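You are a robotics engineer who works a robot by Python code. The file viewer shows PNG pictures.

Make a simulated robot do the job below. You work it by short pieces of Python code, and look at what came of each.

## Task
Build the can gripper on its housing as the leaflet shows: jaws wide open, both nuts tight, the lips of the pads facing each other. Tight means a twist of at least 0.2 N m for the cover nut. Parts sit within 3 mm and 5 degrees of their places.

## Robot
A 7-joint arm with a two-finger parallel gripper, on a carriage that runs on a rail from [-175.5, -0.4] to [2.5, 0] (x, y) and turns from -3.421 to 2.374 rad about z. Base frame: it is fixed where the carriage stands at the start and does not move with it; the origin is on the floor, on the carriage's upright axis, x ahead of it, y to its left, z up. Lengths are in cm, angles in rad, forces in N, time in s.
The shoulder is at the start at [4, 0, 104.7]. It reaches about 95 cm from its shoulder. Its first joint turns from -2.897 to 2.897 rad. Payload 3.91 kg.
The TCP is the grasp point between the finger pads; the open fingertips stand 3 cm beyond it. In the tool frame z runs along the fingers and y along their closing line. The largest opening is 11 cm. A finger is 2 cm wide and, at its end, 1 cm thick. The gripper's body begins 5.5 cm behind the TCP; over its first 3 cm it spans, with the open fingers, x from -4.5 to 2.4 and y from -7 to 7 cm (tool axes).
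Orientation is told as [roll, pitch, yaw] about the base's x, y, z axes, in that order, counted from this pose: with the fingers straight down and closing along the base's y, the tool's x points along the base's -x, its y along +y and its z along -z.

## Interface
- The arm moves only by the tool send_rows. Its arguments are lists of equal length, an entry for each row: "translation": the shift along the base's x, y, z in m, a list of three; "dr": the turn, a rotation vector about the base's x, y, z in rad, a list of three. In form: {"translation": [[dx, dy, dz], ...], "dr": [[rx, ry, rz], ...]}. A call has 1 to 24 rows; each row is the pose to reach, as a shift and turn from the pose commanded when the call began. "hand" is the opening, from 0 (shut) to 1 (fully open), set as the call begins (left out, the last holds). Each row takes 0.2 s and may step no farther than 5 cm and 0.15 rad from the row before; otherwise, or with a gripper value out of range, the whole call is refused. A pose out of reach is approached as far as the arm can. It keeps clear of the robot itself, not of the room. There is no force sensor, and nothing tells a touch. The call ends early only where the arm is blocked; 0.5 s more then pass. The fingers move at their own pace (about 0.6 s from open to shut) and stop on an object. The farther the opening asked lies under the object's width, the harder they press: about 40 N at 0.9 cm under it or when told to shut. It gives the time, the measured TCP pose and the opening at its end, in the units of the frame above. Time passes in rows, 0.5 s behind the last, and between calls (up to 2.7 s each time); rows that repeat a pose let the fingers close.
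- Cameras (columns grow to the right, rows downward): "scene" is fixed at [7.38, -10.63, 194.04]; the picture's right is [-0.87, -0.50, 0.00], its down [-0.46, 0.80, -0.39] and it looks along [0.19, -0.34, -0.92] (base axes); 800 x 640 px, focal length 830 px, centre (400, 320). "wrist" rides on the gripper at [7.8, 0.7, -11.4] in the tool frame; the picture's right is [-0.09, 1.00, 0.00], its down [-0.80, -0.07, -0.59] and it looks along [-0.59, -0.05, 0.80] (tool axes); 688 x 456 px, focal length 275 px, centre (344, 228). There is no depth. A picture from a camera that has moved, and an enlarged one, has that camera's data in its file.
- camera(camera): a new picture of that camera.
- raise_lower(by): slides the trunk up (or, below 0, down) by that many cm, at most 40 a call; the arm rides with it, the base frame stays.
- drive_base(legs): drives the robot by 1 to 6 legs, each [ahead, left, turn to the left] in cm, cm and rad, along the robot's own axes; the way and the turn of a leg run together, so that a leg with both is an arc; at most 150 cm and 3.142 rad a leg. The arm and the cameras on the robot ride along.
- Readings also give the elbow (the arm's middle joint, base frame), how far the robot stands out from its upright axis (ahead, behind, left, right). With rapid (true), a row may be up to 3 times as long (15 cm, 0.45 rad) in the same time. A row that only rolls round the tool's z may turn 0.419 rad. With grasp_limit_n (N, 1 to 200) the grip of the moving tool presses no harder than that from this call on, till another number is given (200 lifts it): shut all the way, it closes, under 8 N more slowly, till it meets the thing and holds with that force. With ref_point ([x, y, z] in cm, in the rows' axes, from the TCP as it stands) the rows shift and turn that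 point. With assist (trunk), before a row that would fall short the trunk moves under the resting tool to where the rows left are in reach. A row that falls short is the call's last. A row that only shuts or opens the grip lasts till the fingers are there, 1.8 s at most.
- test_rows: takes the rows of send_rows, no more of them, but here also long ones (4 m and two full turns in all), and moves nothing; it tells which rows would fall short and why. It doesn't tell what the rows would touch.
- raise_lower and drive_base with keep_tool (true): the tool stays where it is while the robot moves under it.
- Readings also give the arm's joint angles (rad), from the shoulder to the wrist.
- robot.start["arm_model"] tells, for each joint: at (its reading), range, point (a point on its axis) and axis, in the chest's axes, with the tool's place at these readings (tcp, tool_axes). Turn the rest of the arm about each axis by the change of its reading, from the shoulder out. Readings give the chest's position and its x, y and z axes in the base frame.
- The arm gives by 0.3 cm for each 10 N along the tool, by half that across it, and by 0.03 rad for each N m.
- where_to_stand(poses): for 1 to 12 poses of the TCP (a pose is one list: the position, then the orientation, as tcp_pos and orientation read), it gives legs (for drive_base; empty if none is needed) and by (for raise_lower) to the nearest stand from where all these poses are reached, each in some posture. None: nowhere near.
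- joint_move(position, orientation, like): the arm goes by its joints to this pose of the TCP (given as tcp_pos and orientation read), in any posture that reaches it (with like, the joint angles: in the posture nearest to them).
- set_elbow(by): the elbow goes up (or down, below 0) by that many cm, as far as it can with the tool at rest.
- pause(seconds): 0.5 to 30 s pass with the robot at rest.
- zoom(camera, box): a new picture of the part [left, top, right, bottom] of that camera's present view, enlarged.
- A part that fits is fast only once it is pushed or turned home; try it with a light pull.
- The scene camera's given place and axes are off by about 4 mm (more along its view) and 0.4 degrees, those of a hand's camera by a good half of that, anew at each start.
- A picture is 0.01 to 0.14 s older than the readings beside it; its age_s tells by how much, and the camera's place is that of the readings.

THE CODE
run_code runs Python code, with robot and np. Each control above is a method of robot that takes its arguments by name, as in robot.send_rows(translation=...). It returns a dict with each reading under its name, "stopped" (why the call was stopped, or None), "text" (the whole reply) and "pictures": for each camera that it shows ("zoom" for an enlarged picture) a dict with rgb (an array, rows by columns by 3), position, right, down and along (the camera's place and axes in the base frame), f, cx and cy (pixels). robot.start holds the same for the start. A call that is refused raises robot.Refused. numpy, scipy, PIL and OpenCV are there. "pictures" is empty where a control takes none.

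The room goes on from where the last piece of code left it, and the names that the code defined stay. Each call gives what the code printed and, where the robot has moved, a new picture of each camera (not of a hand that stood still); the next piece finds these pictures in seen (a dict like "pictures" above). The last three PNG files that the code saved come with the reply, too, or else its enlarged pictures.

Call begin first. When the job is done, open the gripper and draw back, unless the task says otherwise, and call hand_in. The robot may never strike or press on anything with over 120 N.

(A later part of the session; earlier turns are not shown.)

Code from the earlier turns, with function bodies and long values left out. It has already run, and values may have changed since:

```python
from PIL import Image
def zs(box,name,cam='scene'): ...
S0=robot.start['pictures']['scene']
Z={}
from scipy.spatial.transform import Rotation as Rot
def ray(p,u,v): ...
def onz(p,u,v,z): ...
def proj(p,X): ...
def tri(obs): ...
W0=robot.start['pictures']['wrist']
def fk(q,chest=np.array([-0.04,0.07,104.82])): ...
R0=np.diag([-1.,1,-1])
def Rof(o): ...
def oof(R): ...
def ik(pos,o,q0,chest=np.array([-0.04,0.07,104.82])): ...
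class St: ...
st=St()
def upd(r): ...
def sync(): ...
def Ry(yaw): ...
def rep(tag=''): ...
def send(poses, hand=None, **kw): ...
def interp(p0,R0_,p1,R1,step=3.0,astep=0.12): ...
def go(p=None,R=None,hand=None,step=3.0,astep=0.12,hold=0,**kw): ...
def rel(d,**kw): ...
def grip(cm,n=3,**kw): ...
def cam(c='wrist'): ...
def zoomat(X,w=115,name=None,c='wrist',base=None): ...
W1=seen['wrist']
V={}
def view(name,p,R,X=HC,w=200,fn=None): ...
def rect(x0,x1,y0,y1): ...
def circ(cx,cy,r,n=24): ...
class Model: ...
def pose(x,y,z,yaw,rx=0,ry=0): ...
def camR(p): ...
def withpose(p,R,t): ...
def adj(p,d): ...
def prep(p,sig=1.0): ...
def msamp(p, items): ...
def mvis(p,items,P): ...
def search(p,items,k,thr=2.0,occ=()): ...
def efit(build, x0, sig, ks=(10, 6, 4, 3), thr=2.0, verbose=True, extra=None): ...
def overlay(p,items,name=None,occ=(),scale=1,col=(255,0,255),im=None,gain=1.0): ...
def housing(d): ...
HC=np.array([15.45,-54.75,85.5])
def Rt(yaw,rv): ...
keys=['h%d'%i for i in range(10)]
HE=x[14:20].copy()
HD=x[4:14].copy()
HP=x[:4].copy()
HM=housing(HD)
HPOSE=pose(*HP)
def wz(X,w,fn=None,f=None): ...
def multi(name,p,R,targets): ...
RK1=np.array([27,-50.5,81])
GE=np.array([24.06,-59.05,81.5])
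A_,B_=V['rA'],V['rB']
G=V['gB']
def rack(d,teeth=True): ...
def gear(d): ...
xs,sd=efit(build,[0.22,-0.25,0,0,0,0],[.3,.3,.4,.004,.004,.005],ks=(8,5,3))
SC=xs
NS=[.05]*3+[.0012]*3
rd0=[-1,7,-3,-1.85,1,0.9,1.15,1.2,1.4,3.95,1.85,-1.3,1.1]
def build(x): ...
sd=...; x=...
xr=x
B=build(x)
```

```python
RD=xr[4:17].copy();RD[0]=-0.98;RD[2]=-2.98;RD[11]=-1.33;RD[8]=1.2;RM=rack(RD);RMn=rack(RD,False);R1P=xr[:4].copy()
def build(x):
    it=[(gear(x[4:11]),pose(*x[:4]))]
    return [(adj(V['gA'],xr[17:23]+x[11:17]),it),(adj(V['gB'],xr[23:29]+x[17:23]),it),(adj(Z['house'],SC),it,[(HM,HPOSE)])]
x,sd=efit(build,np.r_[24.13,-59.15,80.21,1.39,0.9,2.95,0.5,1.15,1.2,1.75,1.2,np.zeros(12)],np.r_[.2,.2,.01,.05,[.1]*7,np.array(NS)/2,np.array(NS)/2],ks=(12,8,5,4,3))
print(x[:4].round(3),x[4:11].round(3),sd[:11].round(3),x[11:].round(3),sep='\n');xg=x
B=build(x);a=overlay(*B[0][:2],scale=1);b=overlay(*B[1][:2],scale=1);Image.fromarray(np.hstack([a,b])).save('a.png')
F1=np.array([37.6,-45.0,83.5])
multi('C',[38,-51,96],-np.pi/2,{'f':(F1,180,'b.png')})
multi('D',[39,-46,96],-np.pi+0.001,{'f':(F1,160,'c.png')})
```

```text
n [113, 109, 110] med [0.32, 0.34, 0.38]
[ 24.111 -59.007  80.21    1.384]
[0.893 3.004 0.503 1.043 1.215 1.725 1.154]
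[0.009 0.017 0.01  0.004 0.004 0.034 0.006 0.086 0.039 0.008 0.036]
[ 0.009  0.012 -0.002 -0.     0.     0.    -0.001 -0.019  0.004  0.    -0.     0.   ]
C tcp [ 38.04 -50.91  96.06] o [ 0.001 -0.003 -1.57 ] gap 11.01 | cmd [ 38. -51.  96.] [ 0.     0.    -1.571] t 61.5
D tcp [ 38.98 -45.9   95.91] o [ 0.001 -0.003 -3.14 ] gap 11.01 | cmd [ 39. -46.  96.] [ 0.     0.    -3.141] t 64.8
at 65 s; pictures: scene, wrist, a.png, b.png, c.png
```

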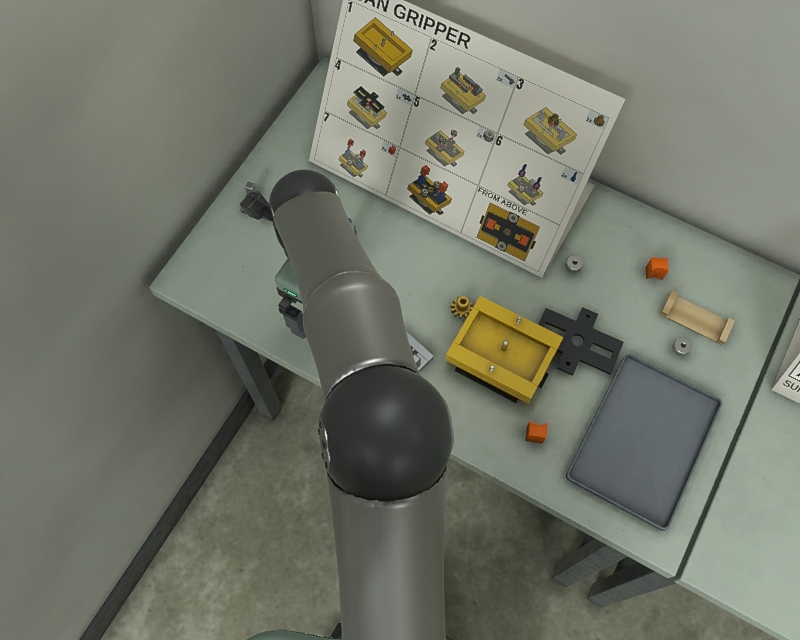

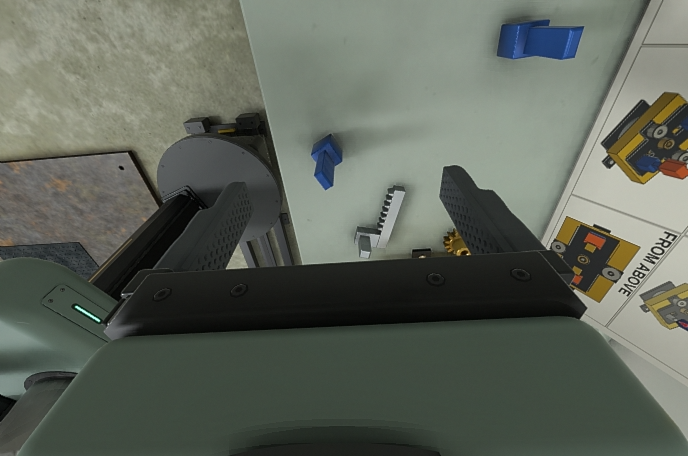

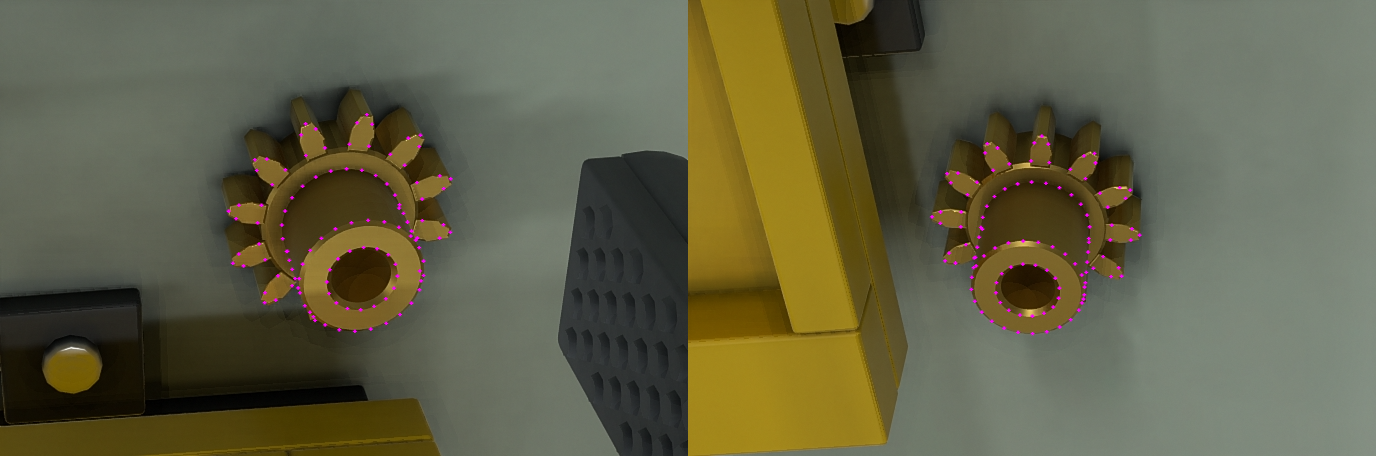

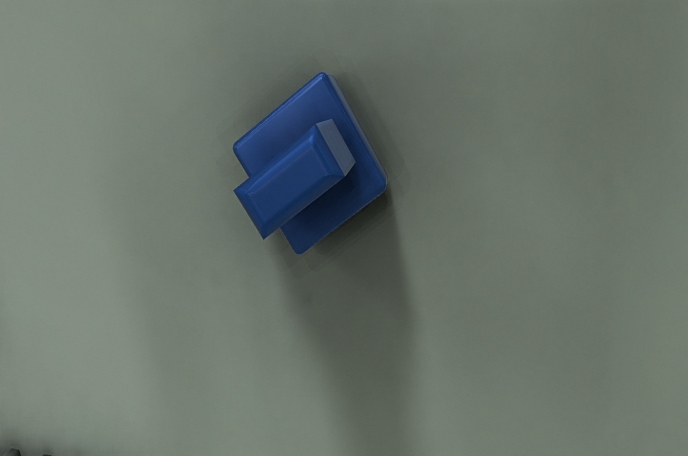

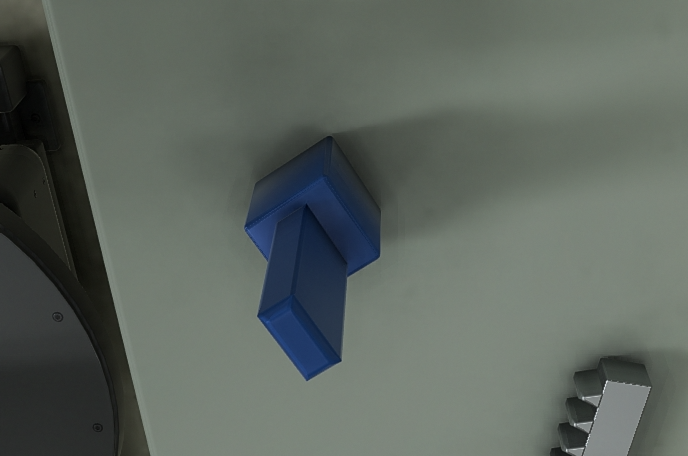

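```python
GD=xg[4:11].copy();GD[3]=1.15;GM=gear(GD);GP=xg[:4].copy()
C_,D_=V['fC'],V['fD']
for n,a,b in [('b1',(323,71),(244,230)),('b2',(387,187),(325,173)),('b3',(300,256),(381,258)),('t1',(316,123),(257,317)),('t2',(344,176),(293,292)),('t3',(264,239),(342,360)),('t4',(233,190),(307,380))]:
    X,e=tri([(C_,*a),(D_,*b)]);print(n,X.round(2),e)
print(onz(D_,330,135,80.21))
```

```text
b1 [ 37.44 -42.83  82.74] [array([ 0.1, -0.7]), array([0.5, 0.1])]
b2 [ 38.46 -44.71  82.57] [array([ 0.5, -1.7]), array([1.4, 0.5])]
b3 [ 36.61 -45.72  82.87] [array([ 0.2, -0.7]), array([0.6, 0.2])]
t1 [ 37.51 -43.53  87.27] [array([ 0.3, -1.5]), array([1. , 0.3])]
t2 [ 37.86 -44.25  87.08] [array([ 0.6, -2.3]), array([1.7, 0.6])]
t3 [ 36.46 -44.99  87.18] [array([ 0.4, -1.6]), array([1.2, 0.4])]
t4 [ 36.07 -44.28  87.15] [array([ 0.4, -2.1]), array([1.4, 0.5])]
[ 38.51795503 -44.7021258   80.21      ]
at 65 s; pictures: none, as the robot has not moved
```

```python
def finger(d):
    bx,by,bh,tx,ty,th,ox,oy=d;m=Model()
    m.box(rect(-bx/2,bx/2,-by/2,by/2),0,bh,7)
    c=0.14;m.box(rect(ox-tx/2,ox+tx/2,oy-ty/2,oy+ty/2),bh,th-c,7)
    return m
for k in ['fC','fD']: prep(V[k])
def build(x):
    it=[(finger(x[4:12]),pose(*x[:4]))]
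    return [(adj(V['fC'],x[12:18]),it),(adj(V['fD'],x[18:24]),it)]
x,sd=efit(build,np.r_[37.0,-44.27,80.21,0.49-np.pi/2,2.14,2.14,2.55,0.8,1.6,7.1,0,0,np.zeros(12)],np.r_[.2,.2,.02,.05,[.1]*8,NS,NS],ks=(12,8,5,4,3))
print(x[:4].round(3),x[4:12].round(3),sd[:12].round(3),x[12:].round(3),sep='\n');xf=x
B=build(x);a=overlay(*B[0][:2],scale=1,gain=1.3);b=overlay(*B[1][:2],scale=1,gain=1.3);Image.fromarray(np.hstack([a,b])).save('a.png')
go([30,-50,96],-np.pi/2-0.259)
grip(3.0,4);rep()
z=robot.zoom(camera='wrist',box=[230,130,460,282])['pictures']['zoom'];V['tips3']=z;z['tp']=st.p.copy();z['tR']=st.R.copy()
Image.fromarray((255*(z['rgb']/255.)**.6).astype(np.uint8)).resize((1032,684),Image.BICUBIC).save('b.png')
```

```text
n [94, 117] med [0.32, 0.44]
[ 36.998 -44.29   80.211  -1.094]
[ 2.196  2.088  2.568  0.802  1.605  7.234 -0.009  0.02 ]
[0.044 0.041 0.02  0.007 0.015 0.021 0.054 0.011 0.013 0.049 0.009 0.014]
[ 0.02  -0.018 -0.008 -0.     0.     0.     0.018  0.016  0.013 -0.001  0.     0.   ]
 tcp [ 30.04 -49.84  95.94] o [-0.002 -0.001 -1.825] gap 3.05 | cmd [ 30. -50.  96.] [ 0.    0.   -1.83] t 68.8
at 69 s; pictures: scene, wrist, a.png, b.png
```

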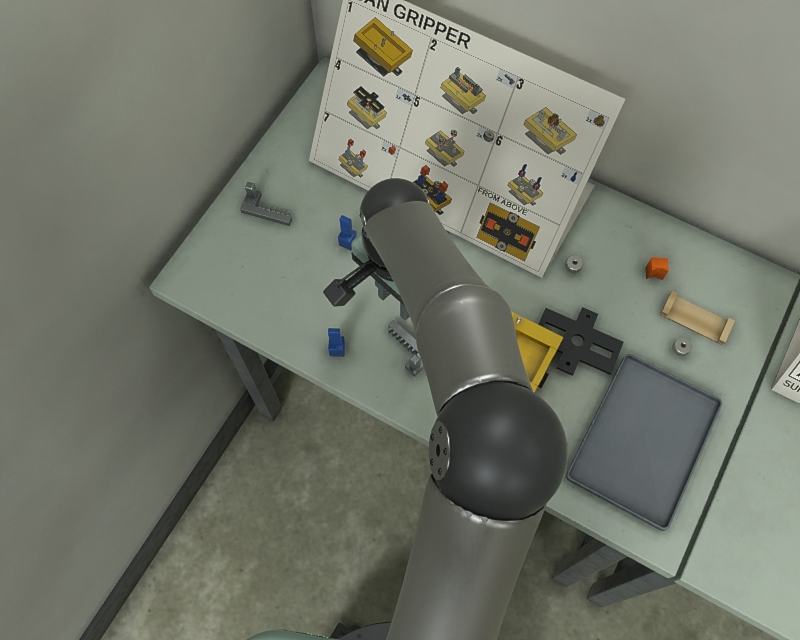

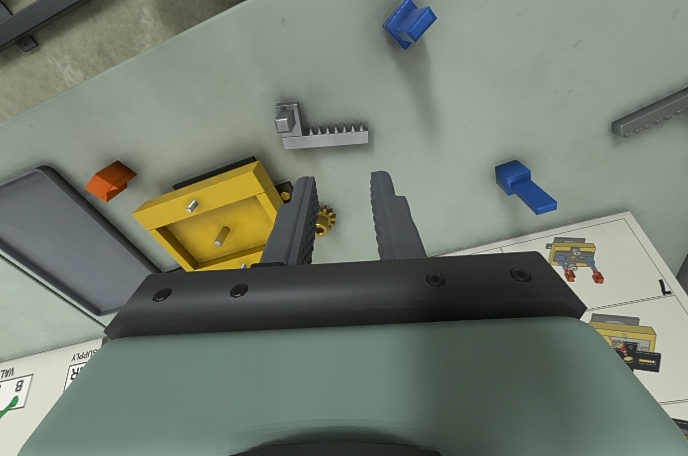

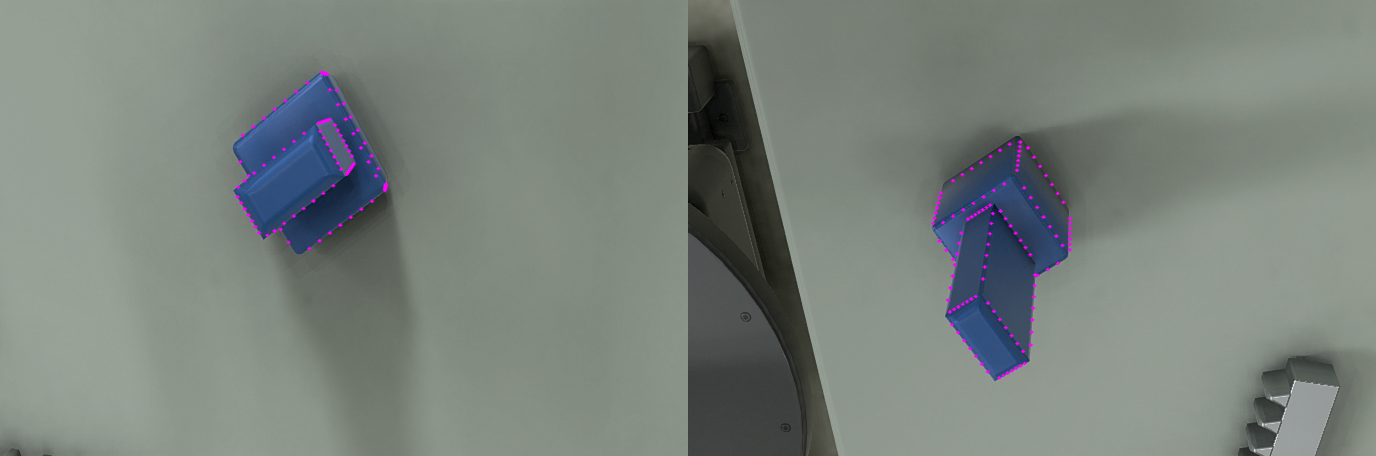

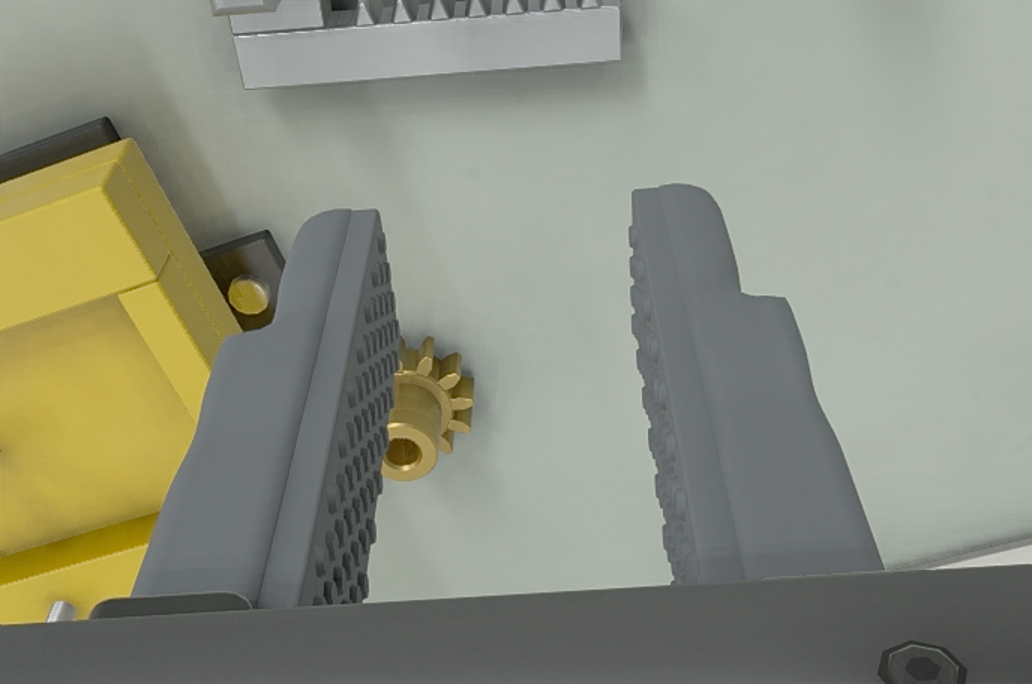

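```python
FD=np.array([2.15,2.15,2.57,0.8,1.6,7.22,0,0]);FM=finger(FD);F1P=xf[:4].copy()
Ps=[];Rs=[]
for k in keys:
    z=V[k];Ps.append(z['tR'].T@(z['position']-z['tp']));Rs.append(z['tR'].T@camR(z))
print(np.mean(Ps,0).round(3),np.std(Ps,0).round(3))
CNR=Rot.from_matrix(np.array(Rs)).mean().as_matrix();print(CNR.round(4))
CNR=R0.T@camR(W0);U,_,Vt=np.linalg.svd(CNR);CNR=U@Vt;print(CNR.round(4))
CNP=np.array([7.77,0.71,-11.4])
def intool(z,he=None):
    return adj(withpose(z,CNR,CNP),HE if he is None else he)
zt=intool(V['tips3'])
for (u,v),yy in [((251.3,139.3),-1.525),((421.3,126),1.525)]:
    o,d=ray(zt,u,v);print(o+d*(yy-o[1])/d[1], o+d*(3-o[2])/d[2])
zt=intool(W0)
for (u,v),yy in [((244.5,182),-5.5),((443.5,166),5.5)]:
    o,d=ray(zt,u,v);print(o+d*(yy-o[1])/d[1], o+d*(3-o[2])/d[2])
zt=intool(V['gA'])
for (u,v),yy in [((583,159),5.5),((558,340),5.5)]:
    o,d=ray(zt,u,v);print(o+d*(yy-o[1])/d[1], o+d*(3-o[2])/d[2])
zt=intool(V['rA'])
for (u,v),yy in [((111,340),-5.5),((146,452),-5.5)]:
    o,d=ray(zt,u,v);print(o+d*(yy-o[1])/d[1], o+d*(3-o[2])/d[2])
```

```text
[  7.739   0.789 -11.479] [0.147 0.102 0.102]
[[-0.088  -0.8013 -0.5918]
 [ 0.9961 -0.0711 -0.0519]
 [-0.0005 -0.594   0.8044]]
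[[-0.087  -0.8012 -0.5921]
 [ 0.9962 -0.0699 -0.0518]
 [ 0.0001 -0.5944  0.8042]]
[ 1.126929   -1.525       2.59223746] [ 0.93580332 -1.59034918  3.        ]
[1.60814897 1.525      1.57306672] [0.93971101 1.61768359 3.        ]
[ 1.03796033 -5.5         2.74427873] [ 0.9177755  -5.61320325  3.        ]
[1.11859388 5.5        2.65548791] [0.95764305 5.61915685 3.        ]
[1.09296011 5.5        2.65216617] [0.92977695 5.6203345  3.        ]
[-0.77830759  5.5         2.6500478 ] [-0.98964072  5.62108581  3.        ]
[ 1.01108024 -5.5         2.82273006] [ 0.92789217 -5.57803659  3.        ]
[-0.92231539 -5.5         2.7585796 ] [-1.06945992 -5.60676336  3.        ]
at 69 s; pictures: none, as the robot has not moved
```

```python
_c=adj(dict(right=CNR[:,0],down=CNR[:,1],along=CNR[:,2],position=CNP),HE);TCR=camR(_c);TCP_=_c['position']
def toolof(z):
    R=camR(z)@TCR.T; return R,z['position']-R@TCP_
def mul(a,b): return a[0]@b[0],a[0]@b[1]+a[1]
def inv(a): return a[0].T,-a[0].T@a[1]
def dpose(ps,d): return Rot.from_rotvec(d[3:6]).as_matrix()@ps[0],ps[1]+d[:3]
def show(ps): return np.r_[ps[1],Rot.from_matrix(ps[0]).as_euler('xyz')].round(3)
def handm(g):
    m=Model()
    for s in(-1,1):
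        a,b,c=sorted([s*(g/2-0.05),s*(g/2+1.05)]),sorted([s*(g/2-0.05),s*(g/2+1.7)]),None
        m.solid(rect(-1.1,1.1,*a),0.8,3.1);m.solid(rect(-1.1,1.1,*b),-5.5,1.2)
    m.solid(rect(-4.5,2.7,-7.5,7.5),-9,-5.4)
    return m
def shot(X,w,fn=None):
    z=wz(X,w,fn);prep(z);z['gap']=st.gap;return z
def hocc(z): return [(handm(z['gap']),toolof(z))]
def fitpart(z,m,ps,sig=(.3,.3,.01,1e-4,1e-4,.05),ks=(12,8,5,3),occ=(),fn=None,thr=2.0):
    o=hocc(z)+list(occ)
    x,sd=efit(lambda x:[(z,[(m,dpose(ps,x))],o)],np.zeros(6),sig,ks=ks,thr=thr)
    p2=dpose(ps,x)
    if fn: overlay(z,[(m,p2)],fn,occ=o,scale=1.5,gain=1.25)
    return p2
def toolyaw(R): return oof(R)[2]
def correct(Tnow,Twant,gain=1.0,**kw):
    # shift the commanded pose by the measured error
    dR=Twant[0]@Tnow[0].T
    return go(st.cp+gain*(Twant[1]-Tnow[1]),dR@st.cR,**kw)
TZ=80.21
yaw=-np.pi/2+R1P[3]
go([R1P[0],R1P[1],92],yaw);go([R1P[0],R1P[1],88.2],yaw,hold=2);rep()
z=shot(RK1+[0,1.5,0],230);ps=fitpart(z,RM,pose(*R1P),fn='a.png');T=toolof(z);print(show(ps),T[1].round(3),oof(T[0]).round(4))
```

```text
tcp [ 25.73 -47.21  88.09] o [-0.001 -0.004 -1.828] gap 3.05 | cmd [ 25.73 -47.42  88.2 ] [ 0.     0.    -1.829] t 70.8
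n [142] med [0.47]
[ 25.752 -47.295  80.209   0.      0.     -0.254] [ 25.844 -47.187  88.162] [-0.0017 -0.0013 -1.8267]
at 71 s; pictures: scene, wrist, a.png
```

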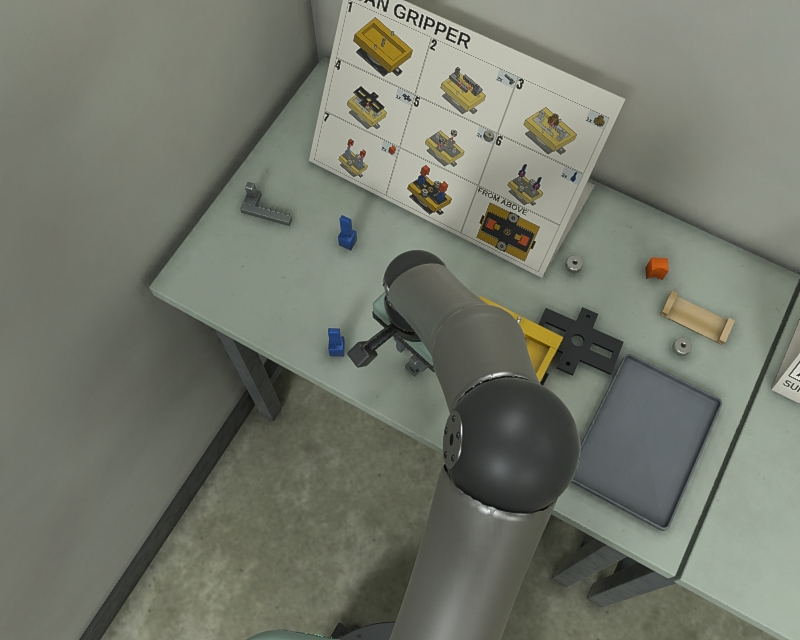

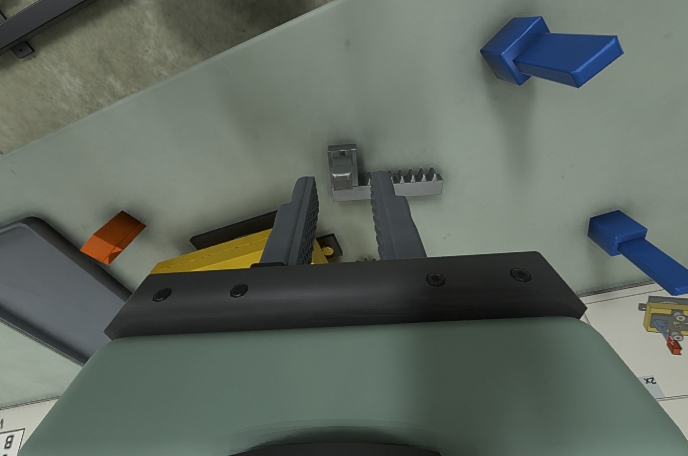

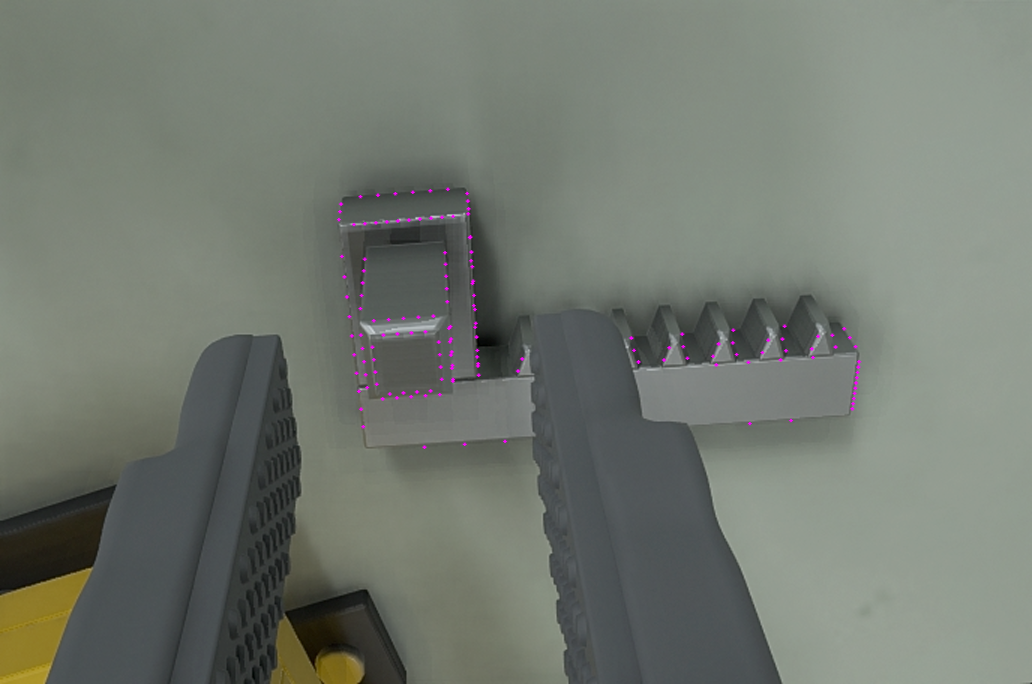

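```python
def yawof(ps): return np.arctan2(ps[0][1,0],ps[0][0,0])
correct(T,(Ry(yawof(ps)-np.pi/2),ps[1]+[0,0,4.65]),step=1.0,hold=2);rep()
z=shot(RK1+[0,1.5,0],260);ps=fitpart(z,RM,ps,sig=(.3,.3,.06,1e-4,1e-4,.05));T=toolof(z);print(show(ps),(T[1]-ps[1]).round(3),oof(T[0]).round(4))
e=(T[1]-ps[1])-[0,0,4.65]
if np.abs(e).max()<0.25:
    grip(1.6,2);grip(0,5,grasp_limit_n=40);rep()
    z=shot(RK1+[0,1.5,0],260);ps=fitpart(z,RM,ps,sig=(.2,.2,.06,.01,.01,.03),fn='a.png');T=toolof(z);G=mul(inv(T),ps);print(show(ps),G[1].round(3))
```

```text
tcp [ 25.69 -47.45  84.76] o [ 0.001 -0.001 -1.826] gap 3.05 | cmd [ 25.64 -47.52  84.9 ] [ 0.002  0.001 -1.827] t 72.2
n [128] med [0.36]
[ 25.838 -47.387  80.113   0.      0.     -0.259] [ 0.019 -0.199  4.587] [ 0.001  -0.0013 -1.8263]
 tcp [ 25.61 -47.37  84.82] o [-0.001 -0.001 -1.826] gap 1.15 | cmd [ 25.64 -47.52  84.9 ] [ 0.002  0.001 -1.827] t 74.3
n [92] med [1.01]
[ 25.901 -47.413  80.109   0.001  -0.009  -0.252] [ 0.179 -0.013  4.645]
at 74 s; pictures: scene, wrist, a.png
```

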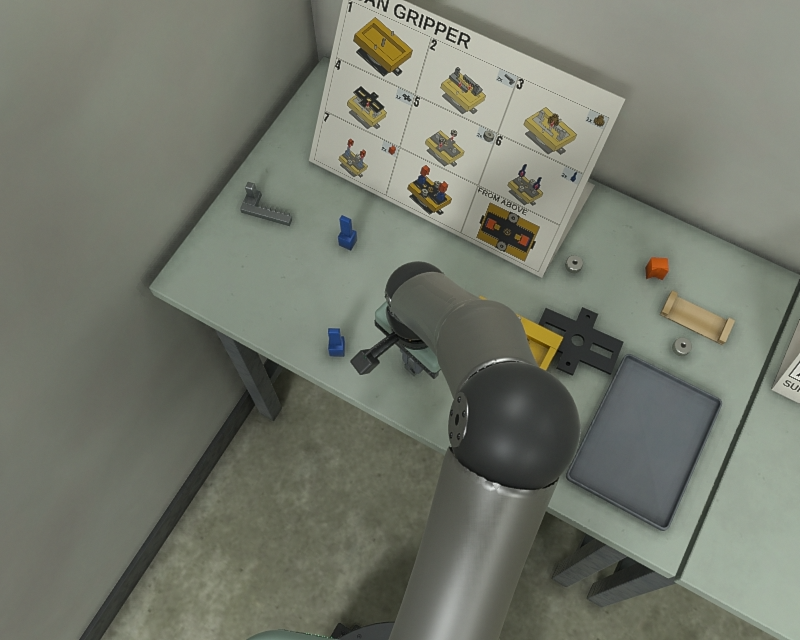

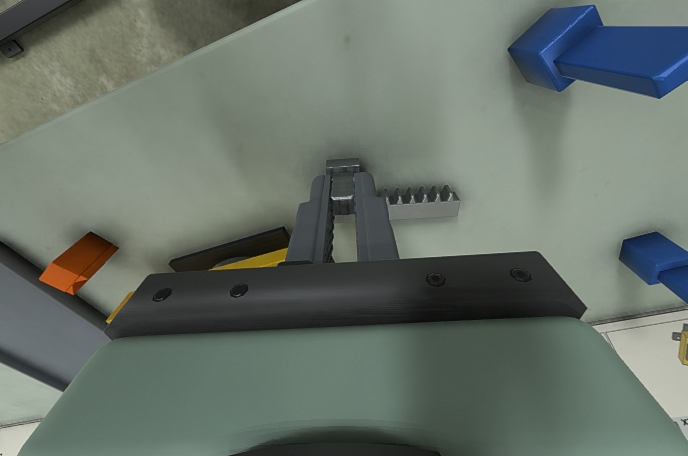

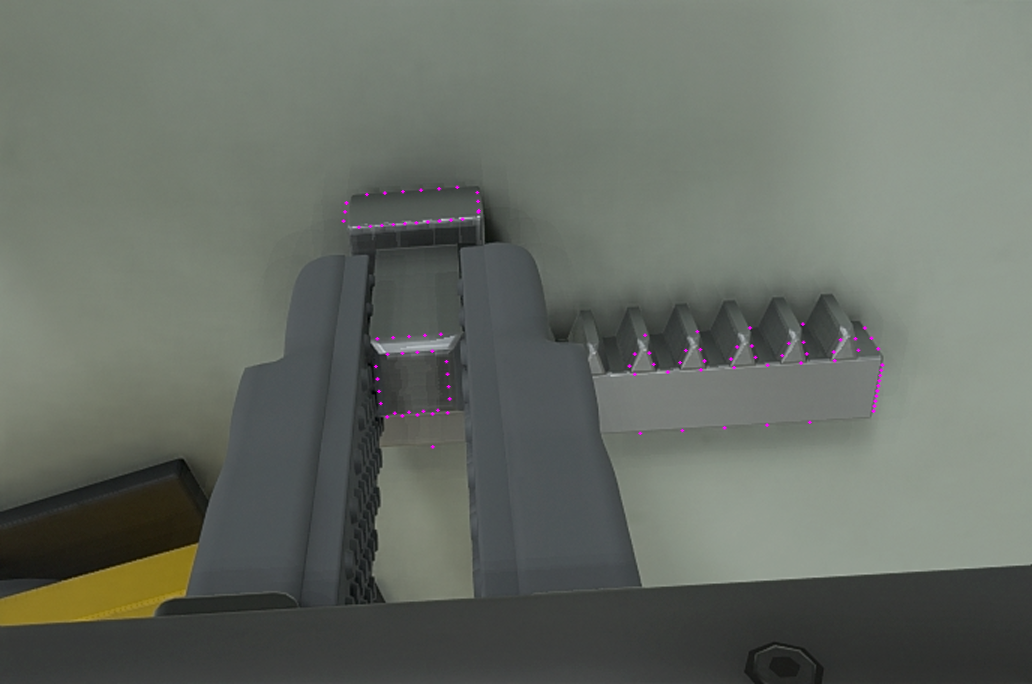

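```python
def refine(z,fixed,occ=(),ks=(10,6,3),sig=NS):
    # refine the camera's pose on fixed things; hand and held part ride with the camera
    def b(x):
        zz=adj(z,x);T=toolof(zz)
        return [(zz,fixed,hocc(zz)+[(m,mul(T,g)) for m,g in occ])]
    x,sd=efit(b,np.zeros(6),np.array(sig)*1.5,ks=ks)
    return adj(z,x),x
def hp(x,y,z,yaw=0): return mul(HPOSE,pose(x,y,z,yaw))
def inh(ps): return show(mul(inv(HPOSE),ps))
FIX=[(HM,HPOSE)]
def measure(m,G,X,w=300,fn=None,refit=None,fixed=None,ks=(10,6,3)):
    fixed=FIX if fixed is None else fixed
    z=shot(X,w);z,dx=refine(z,fixed,[(m,G)] if m else [],ks=ks);T=toolof(z)
    ps=mul(T,G) if m else T
    if refit is not None:
        ps=fitpart(z,m,ps,sig=refit,ks=(8,5,3),occ=fixed);G=mul(inv(T),ps)
    if fn:
        im=overlay(z,fixed,occ=hocc(z)+([(m,ps)] if m else []),scale=1.5,col=(0,255,255),gain=1.2)
        if m: overlay(z,[(m,ps)],occ=hocc(z)+fixed,scale=1.5,im=im)
        Image.fromarray(im).save(fn)
    print('part in housing',inh(ps),'G',G[1].round(3),'camfix',dx[:3].round(2))
    st.z=z
    return T,ps,G
rel([0,0,1.0],step=0.5);go([st.cp[0],st.cp[1],93.5],step=2)
want=hp(-4.45,0.2,1.8);Tw=mul(want,inv(G));go([Tw[1][0],Tw[1][1],93.5],Tw[0]);go(Tw[1],Tw[0],hold=2);rep()
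T,ps,G=measure(RM,G,HC+[-1,0,0],330,'a.png',refit=(.06,.06,.06,.01,.01,.015))
```

```text
tcp [ 10.91 -54.97  92.06] o [-0.012 -0.009 -1.568] gap 1.15 | cmd [ 11.09 -54.79  91.98] [-0.009 -0.003 -1.574] t 79.0
n [148] med [0.24]
n [97] med [0.83]
part in housing [-4.432  0.073  1.847 -0.004  0.01   0.001] G [0.162 0.013 4.665] camfix [ 0.04 -0.01  0.03]
at 79 s; pictures: scene, wrist, a.png
```

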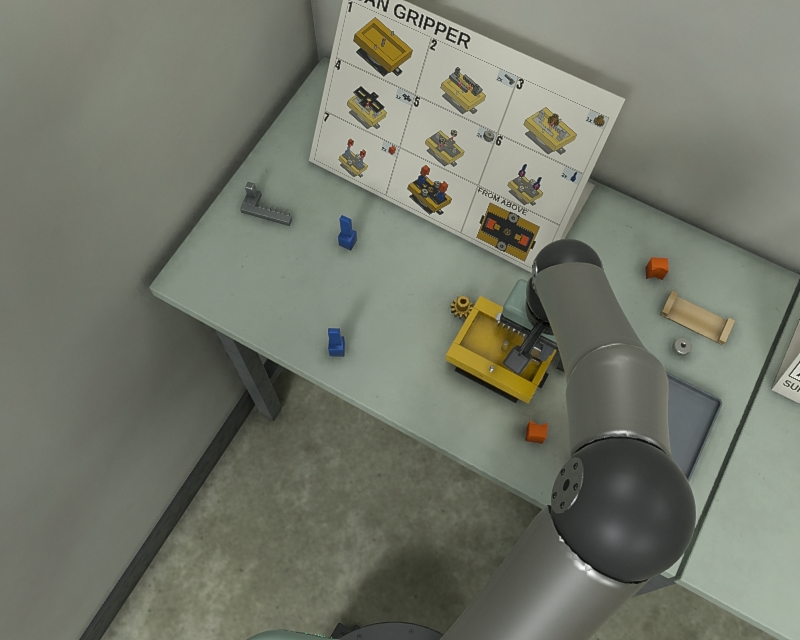

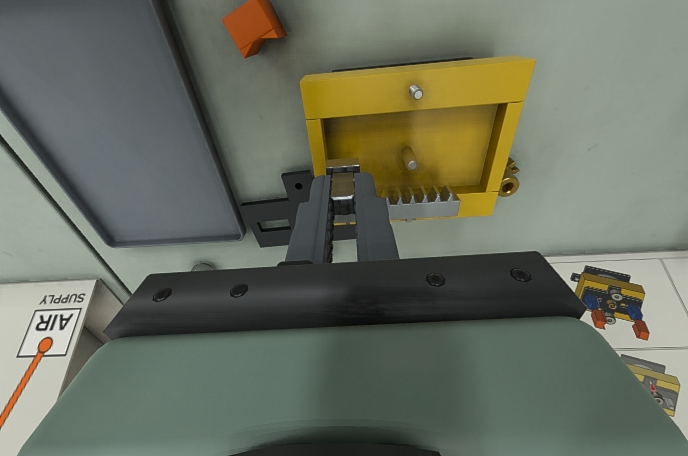

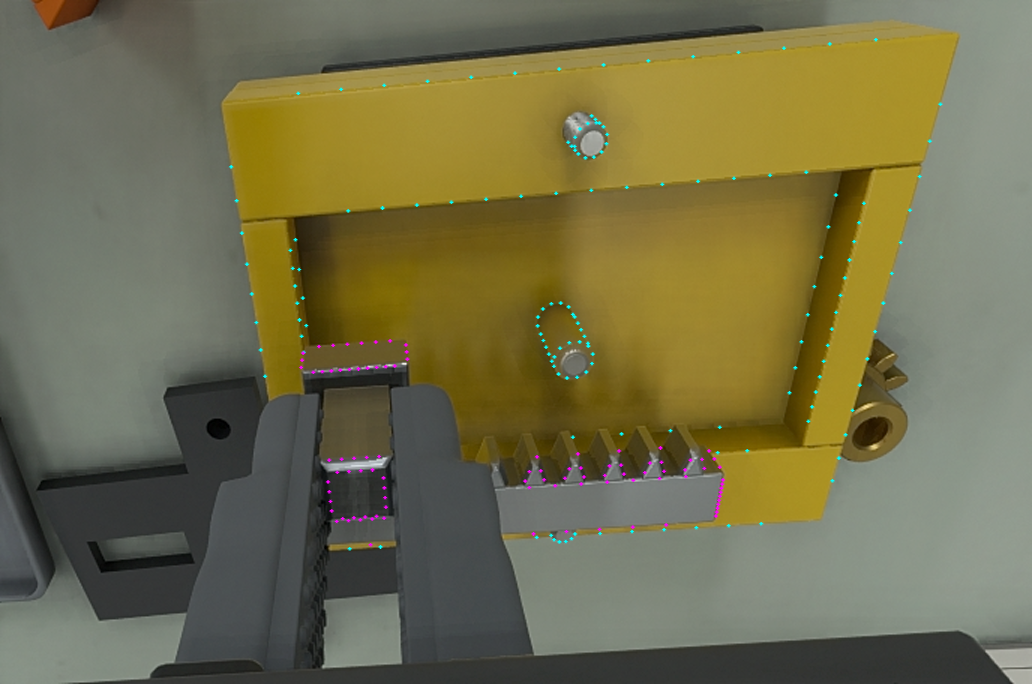

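```python
def level(G):
    # the part was picked upright with an upright tool: keep only its turn about the tool's axis
    Rw=R0@G[0];y=np.arctan2(Rw[1,0],Rw[0,0]);return (R0.T@Rot.from_euler('z',y).as_matrix(),G[1])
G=level(G)
def toward(T,G,want,step=1.0,hold=2,**kw):
    return correct(T,mul(want,inv(G)),step=step,hold=hold,**kw)
toward(T,G,hp(-4.42,0.25,0.3));rep()
T,ps,_=measure(RM,G,HC+[-1,0,0],340)
toward(T,G,hp(-4.42,0.25,-1.0),step=0.4);rep()
T,ps,_=measure(RM,G,HC+[-1,0,0],350,'a.png')
```

```text
tcp [ 10.89 -54.79  90.4 ] o [ 0.002  0.003 -1.569] gap 1.15 | cmd [ 11.05 -54.65  90.43] [ 0.002  0.005 -1.574] t 79.9
n [155] med [0.3]
part in housing [-4.305  0.15   0.198  0.004 -0.002 -0.   ] G [0.162 0.013 4.665] camfix [-0.09 -0.06 -0.03]
 tcp [ 11.03 -54.53  89.01] o [ 0.002  0.003 -1.569] gap 1.15 | cmd [ 10.94 -54.53  89.23] [ 0.001  0.001 -1.574] t 81.2
n [137] med [0.3]
part in housing [-4.363  0.403 -1.017  0.004 -0.001  0.001] G [0.162 0.013 4.665] camfix [ 0.03 -0.01  0.08]
at 81 s; pictures: scene, wrist, a.png
```

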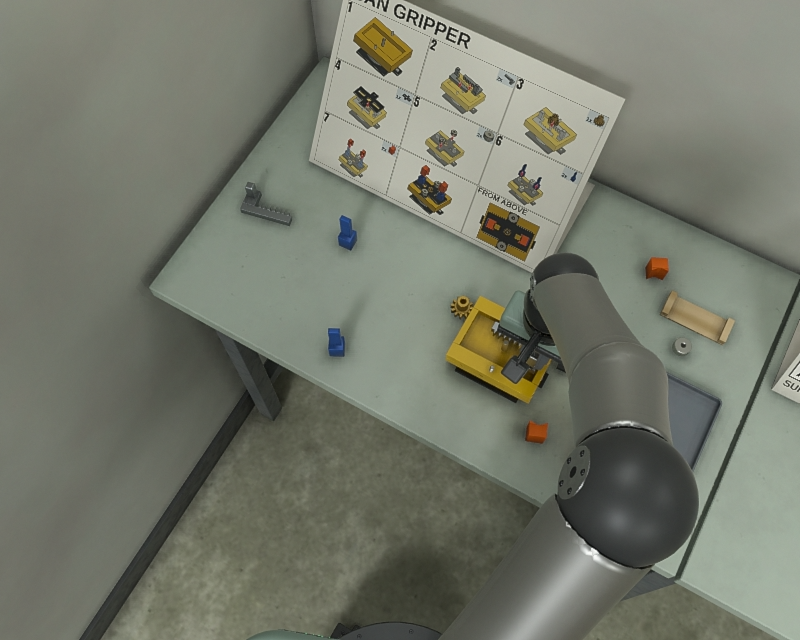

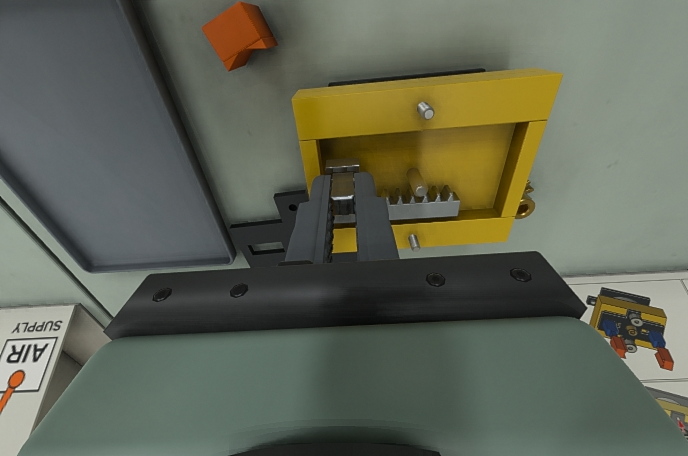

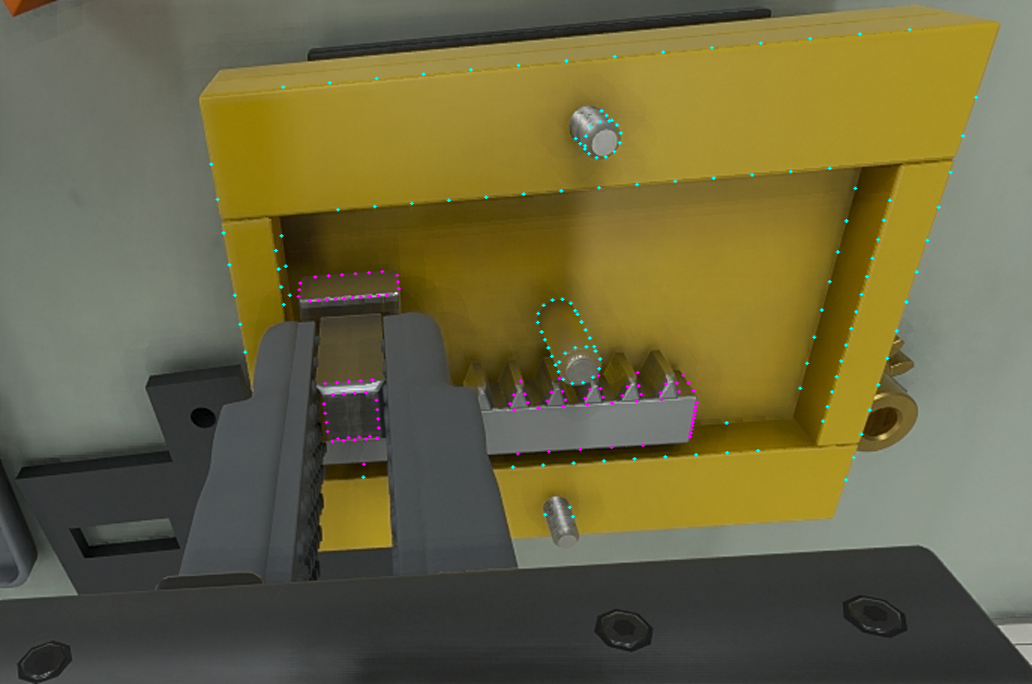

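```python
toward(T,G,hp(-4.72,-0.12,-1.1),step=0.2);rep()
T,ps,_=measure(RM,G,HC+[-1,0,0],350,'a.png')
```

```text
tcp [ 10.65 -54.92  89.03] o [ 0.002 -0.007 -1.57 ] gap 1.15 | cmd [ 10.59 -55.04  89.15] [-0.    -0.003 -1.575] t 82.5
n [140] med [0.32]
part in housing [-4.628 -0.025 -1.07  -0.005 -0.002  0.001] G [0.162 0.013 4.665] camfix [ 0.04 -0.01 -0.05]
at 83 s; pictures: scene, wrist, a.png
```

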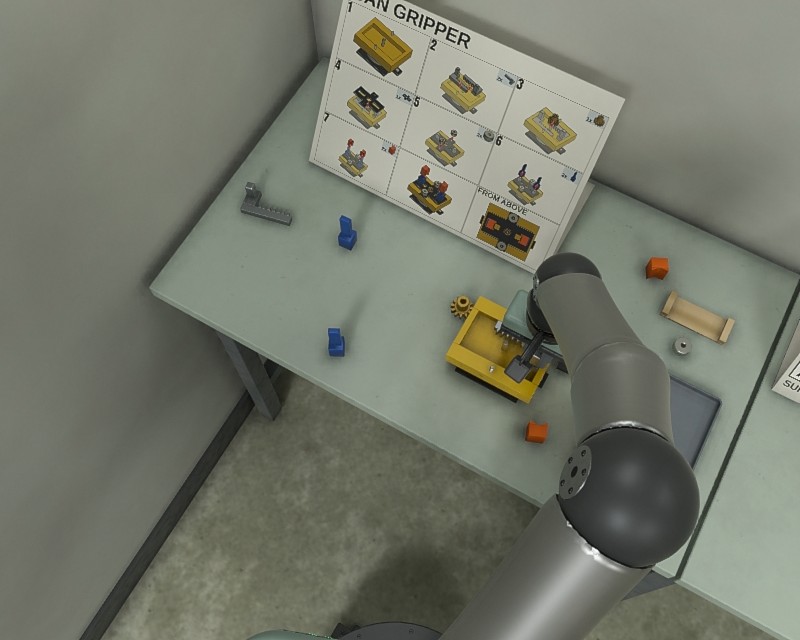

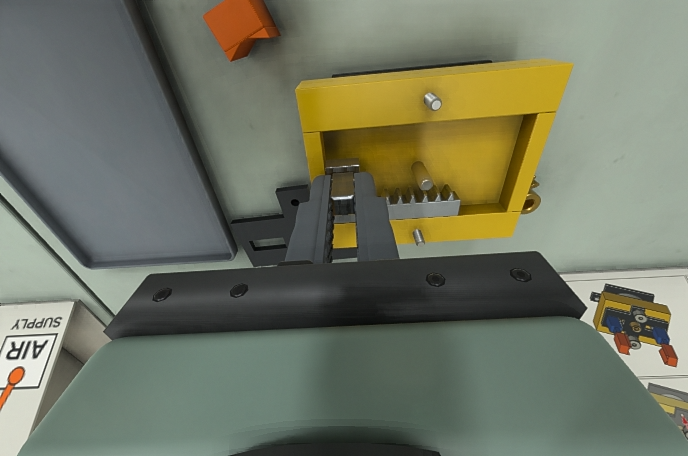

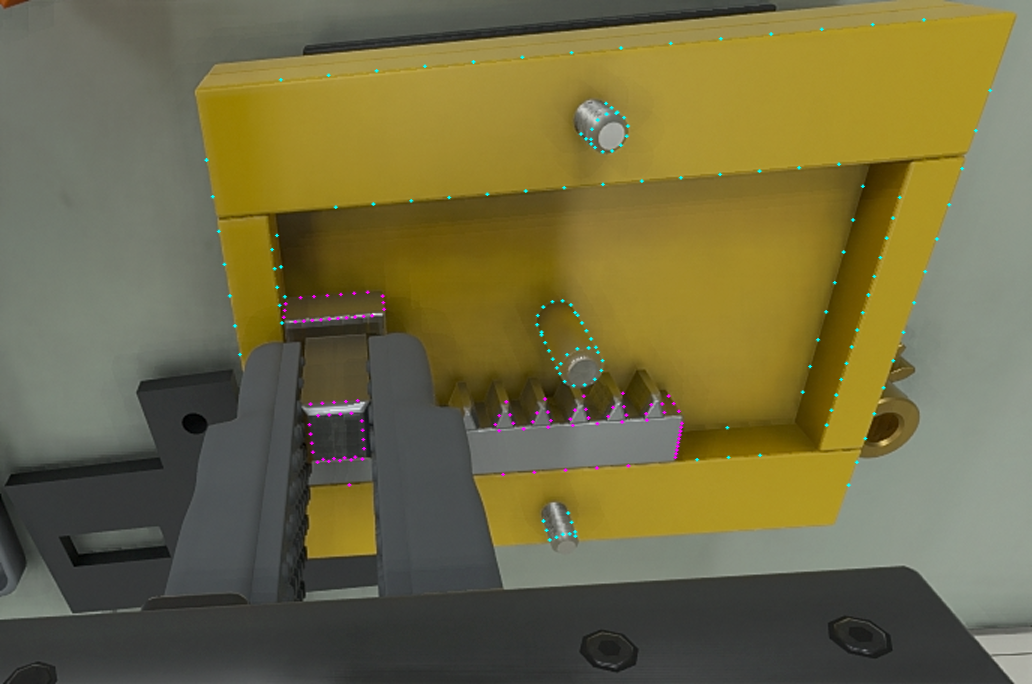

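```python
rel([0.03,0,-0.18],hold=2)
grip(2.6,4);rep()
rel([0,0,4.5],step=1.0);go(HC+[0,0,9],-np.pi/2,hand=1.0,hold=2)
z=shot(HC,260);z,dx=refine(z,FIX,occ=[]);RA=fitpart(z,RM,hp(-4.63,0,-1.19),sig=(.2,.2,.02,.003,.003,.03),occ=FIX,fn='a.png');print(inh(RA))
```

```text
tcp [ 10.59 -54.94  88.91] o [ 0.    -0.007 -1.572] gap 2.65 | cmd [ 10.62 -55.04  88.97] [-0.    -0.003 -1.575] t 84.4
n [186] med [0.32]
n [157] med [0.44]
[-4.607  0.006 -1.186  0.    -0.001  0.001]
at 87 s; pictures: scene, wrist, a.png
```

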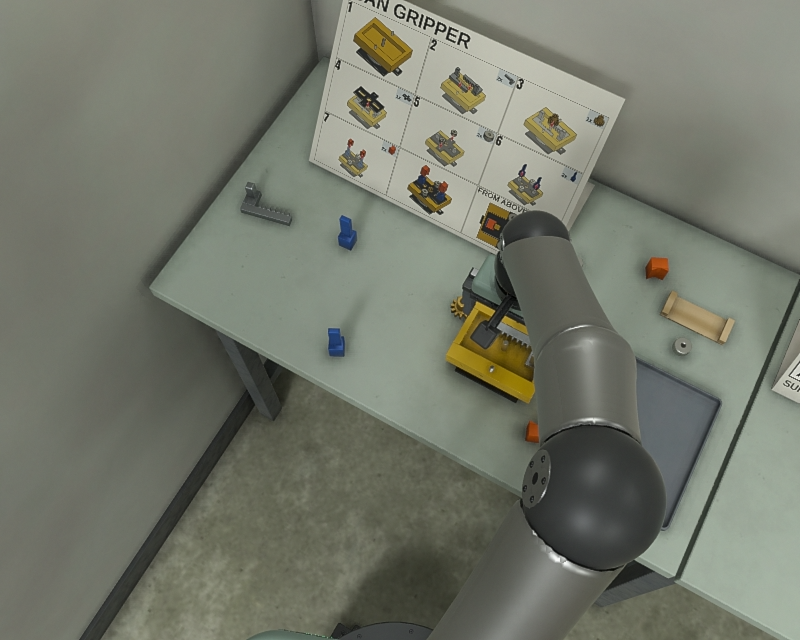

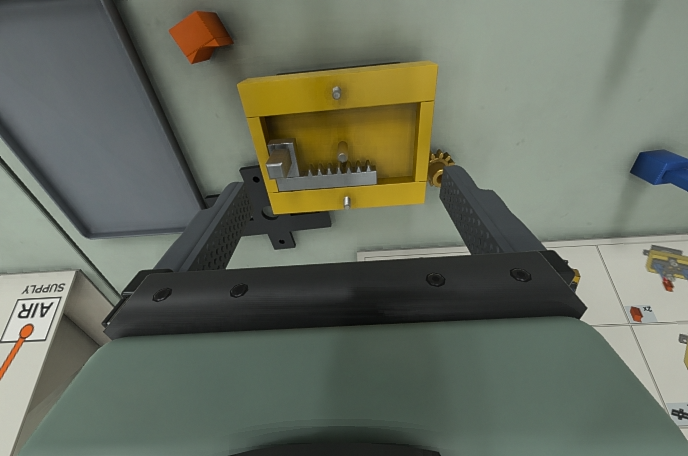

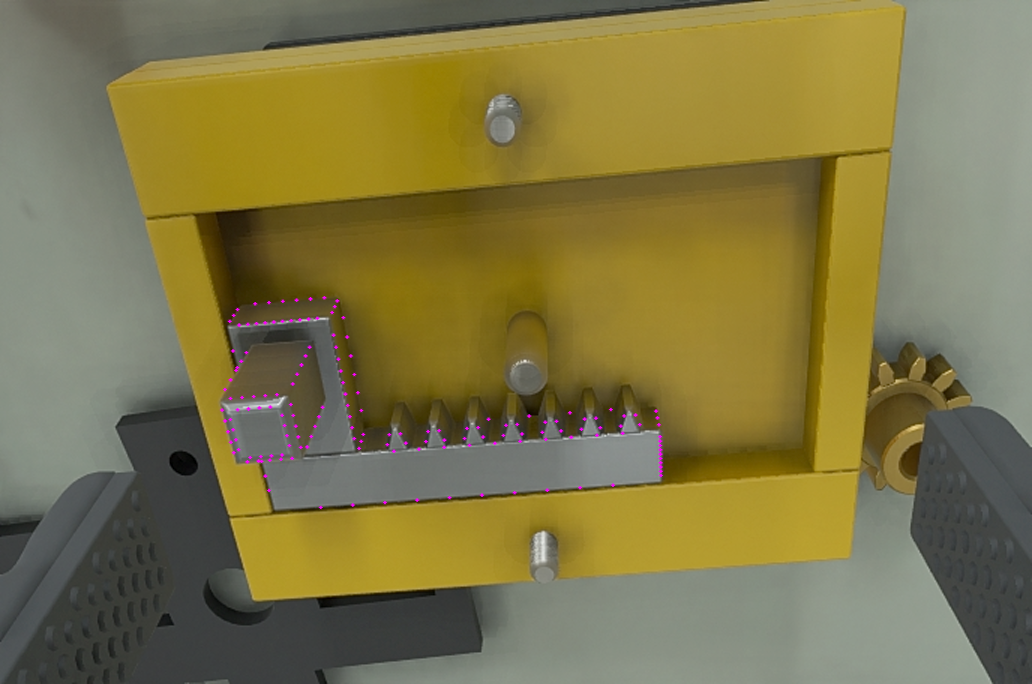

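```python
FIX=[(HM,HPOSE),(RMn,RA)]
S2=adj(Z['rack2'],SC)
pt=onz(S2,120,123,TZ+3.9);a=onz(S2,62,265,TZ+1.2);b=onz(S2,354,348,TZ+1.2);print(pt,a,b)
y2=np.arctan2(*(b-a)[1::-1])
x,sd=efit(lambda x:[(S2,[(RM,pose(*x))])],[pt[0],pt[1],TZ,y2],[.2,.2,.01,.03]);R2P=x;print(x)
a=onz(S2,649,433,TZ+2.57);b=onz(S2,723,461,TZ+2.57);c=onz(S2,762,401,TZ+2.57);print(a,b,c)
x,sd=efit(lambda x:[(S2,[(FM,pose(*x))])],[*((a+c)/2)[:2],TZ,np.arctan2(*(c-b)[1::-1])],[.2,.2,.01,.05]);F2P=x;print(x)
overlay(S2,[(RM,pose(*R2P)),(FM,pose(*F2P))],'a.png')
SS=adj(S0,SC)
print('leaflet',onz(SS,310,160,TZ),onz(SS,542,276,TZ),'table',onz(SS,150,288,TZ),onz(SS,325,60,TZ))
print(tri([(SS,625,98),(adj(W1,HE),391,400)]))
print(st.r['text'])
```

```text
[ 61.79872329 -59.78067271  84.11      ] [ 62.06276383 -56.64495693  81.41      ] [ 54.13618315 -58.29797328  81.41      ]
n [147] med [0.85]
[ 61.80098762 -59.72670822  80.21026999  -2.92240506]
[ 45.75794396 -59.31929667  82.78      ] [ 43.71998207 -59.55243917  82.78      ] [ 43.74326917 -61.51553748  82.78      ]
n [112] med [0.61]
[ 44.76460816 -60.414066    80.20989597  -1.53303894]
leaflet [ 57.90287644 -70.29416012  80.21      ] [ 16.09434108 -69.93785132  80.21      ] table [ 66.83946531 -38.90880643  80.21      ] [ 66.42358662 -88.80830053  80.21      ]
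(array([ 15.60260858, -80.89456976, 110.95404077]), [array([-1.3, -0.7]), array([-1.2, -0.1])])
time_s: 86.7
tcp_pos: [15.4, -54.8, 94.5]
orientation: [-0.002, -0.005, -1.572]
finger_gap: 10.99
joint angles: [0.546, 0.597, 0.576, 1.754, -0.405, 0.906, 0.548]
elbow: [0.67, -27.67, 134.39]
joints allow a turn about the tool's z of: [3.665, -4.014]
trunk travel left (down, up): [-49.2, 9.8]
robot x, y, heading: [2.7, -0.02, -1.225]
stands out: [61.0, 77.8, 23.8, 191.3]
chest position: [2.3, -0.04, 104.71]
chest axes: [[0.338, -0.9412, 0.0001], [0.9412, 0.338, 0.0001], [-0.0001, 0.0, 1.0]]
at 87 s; pictures: a.png
```

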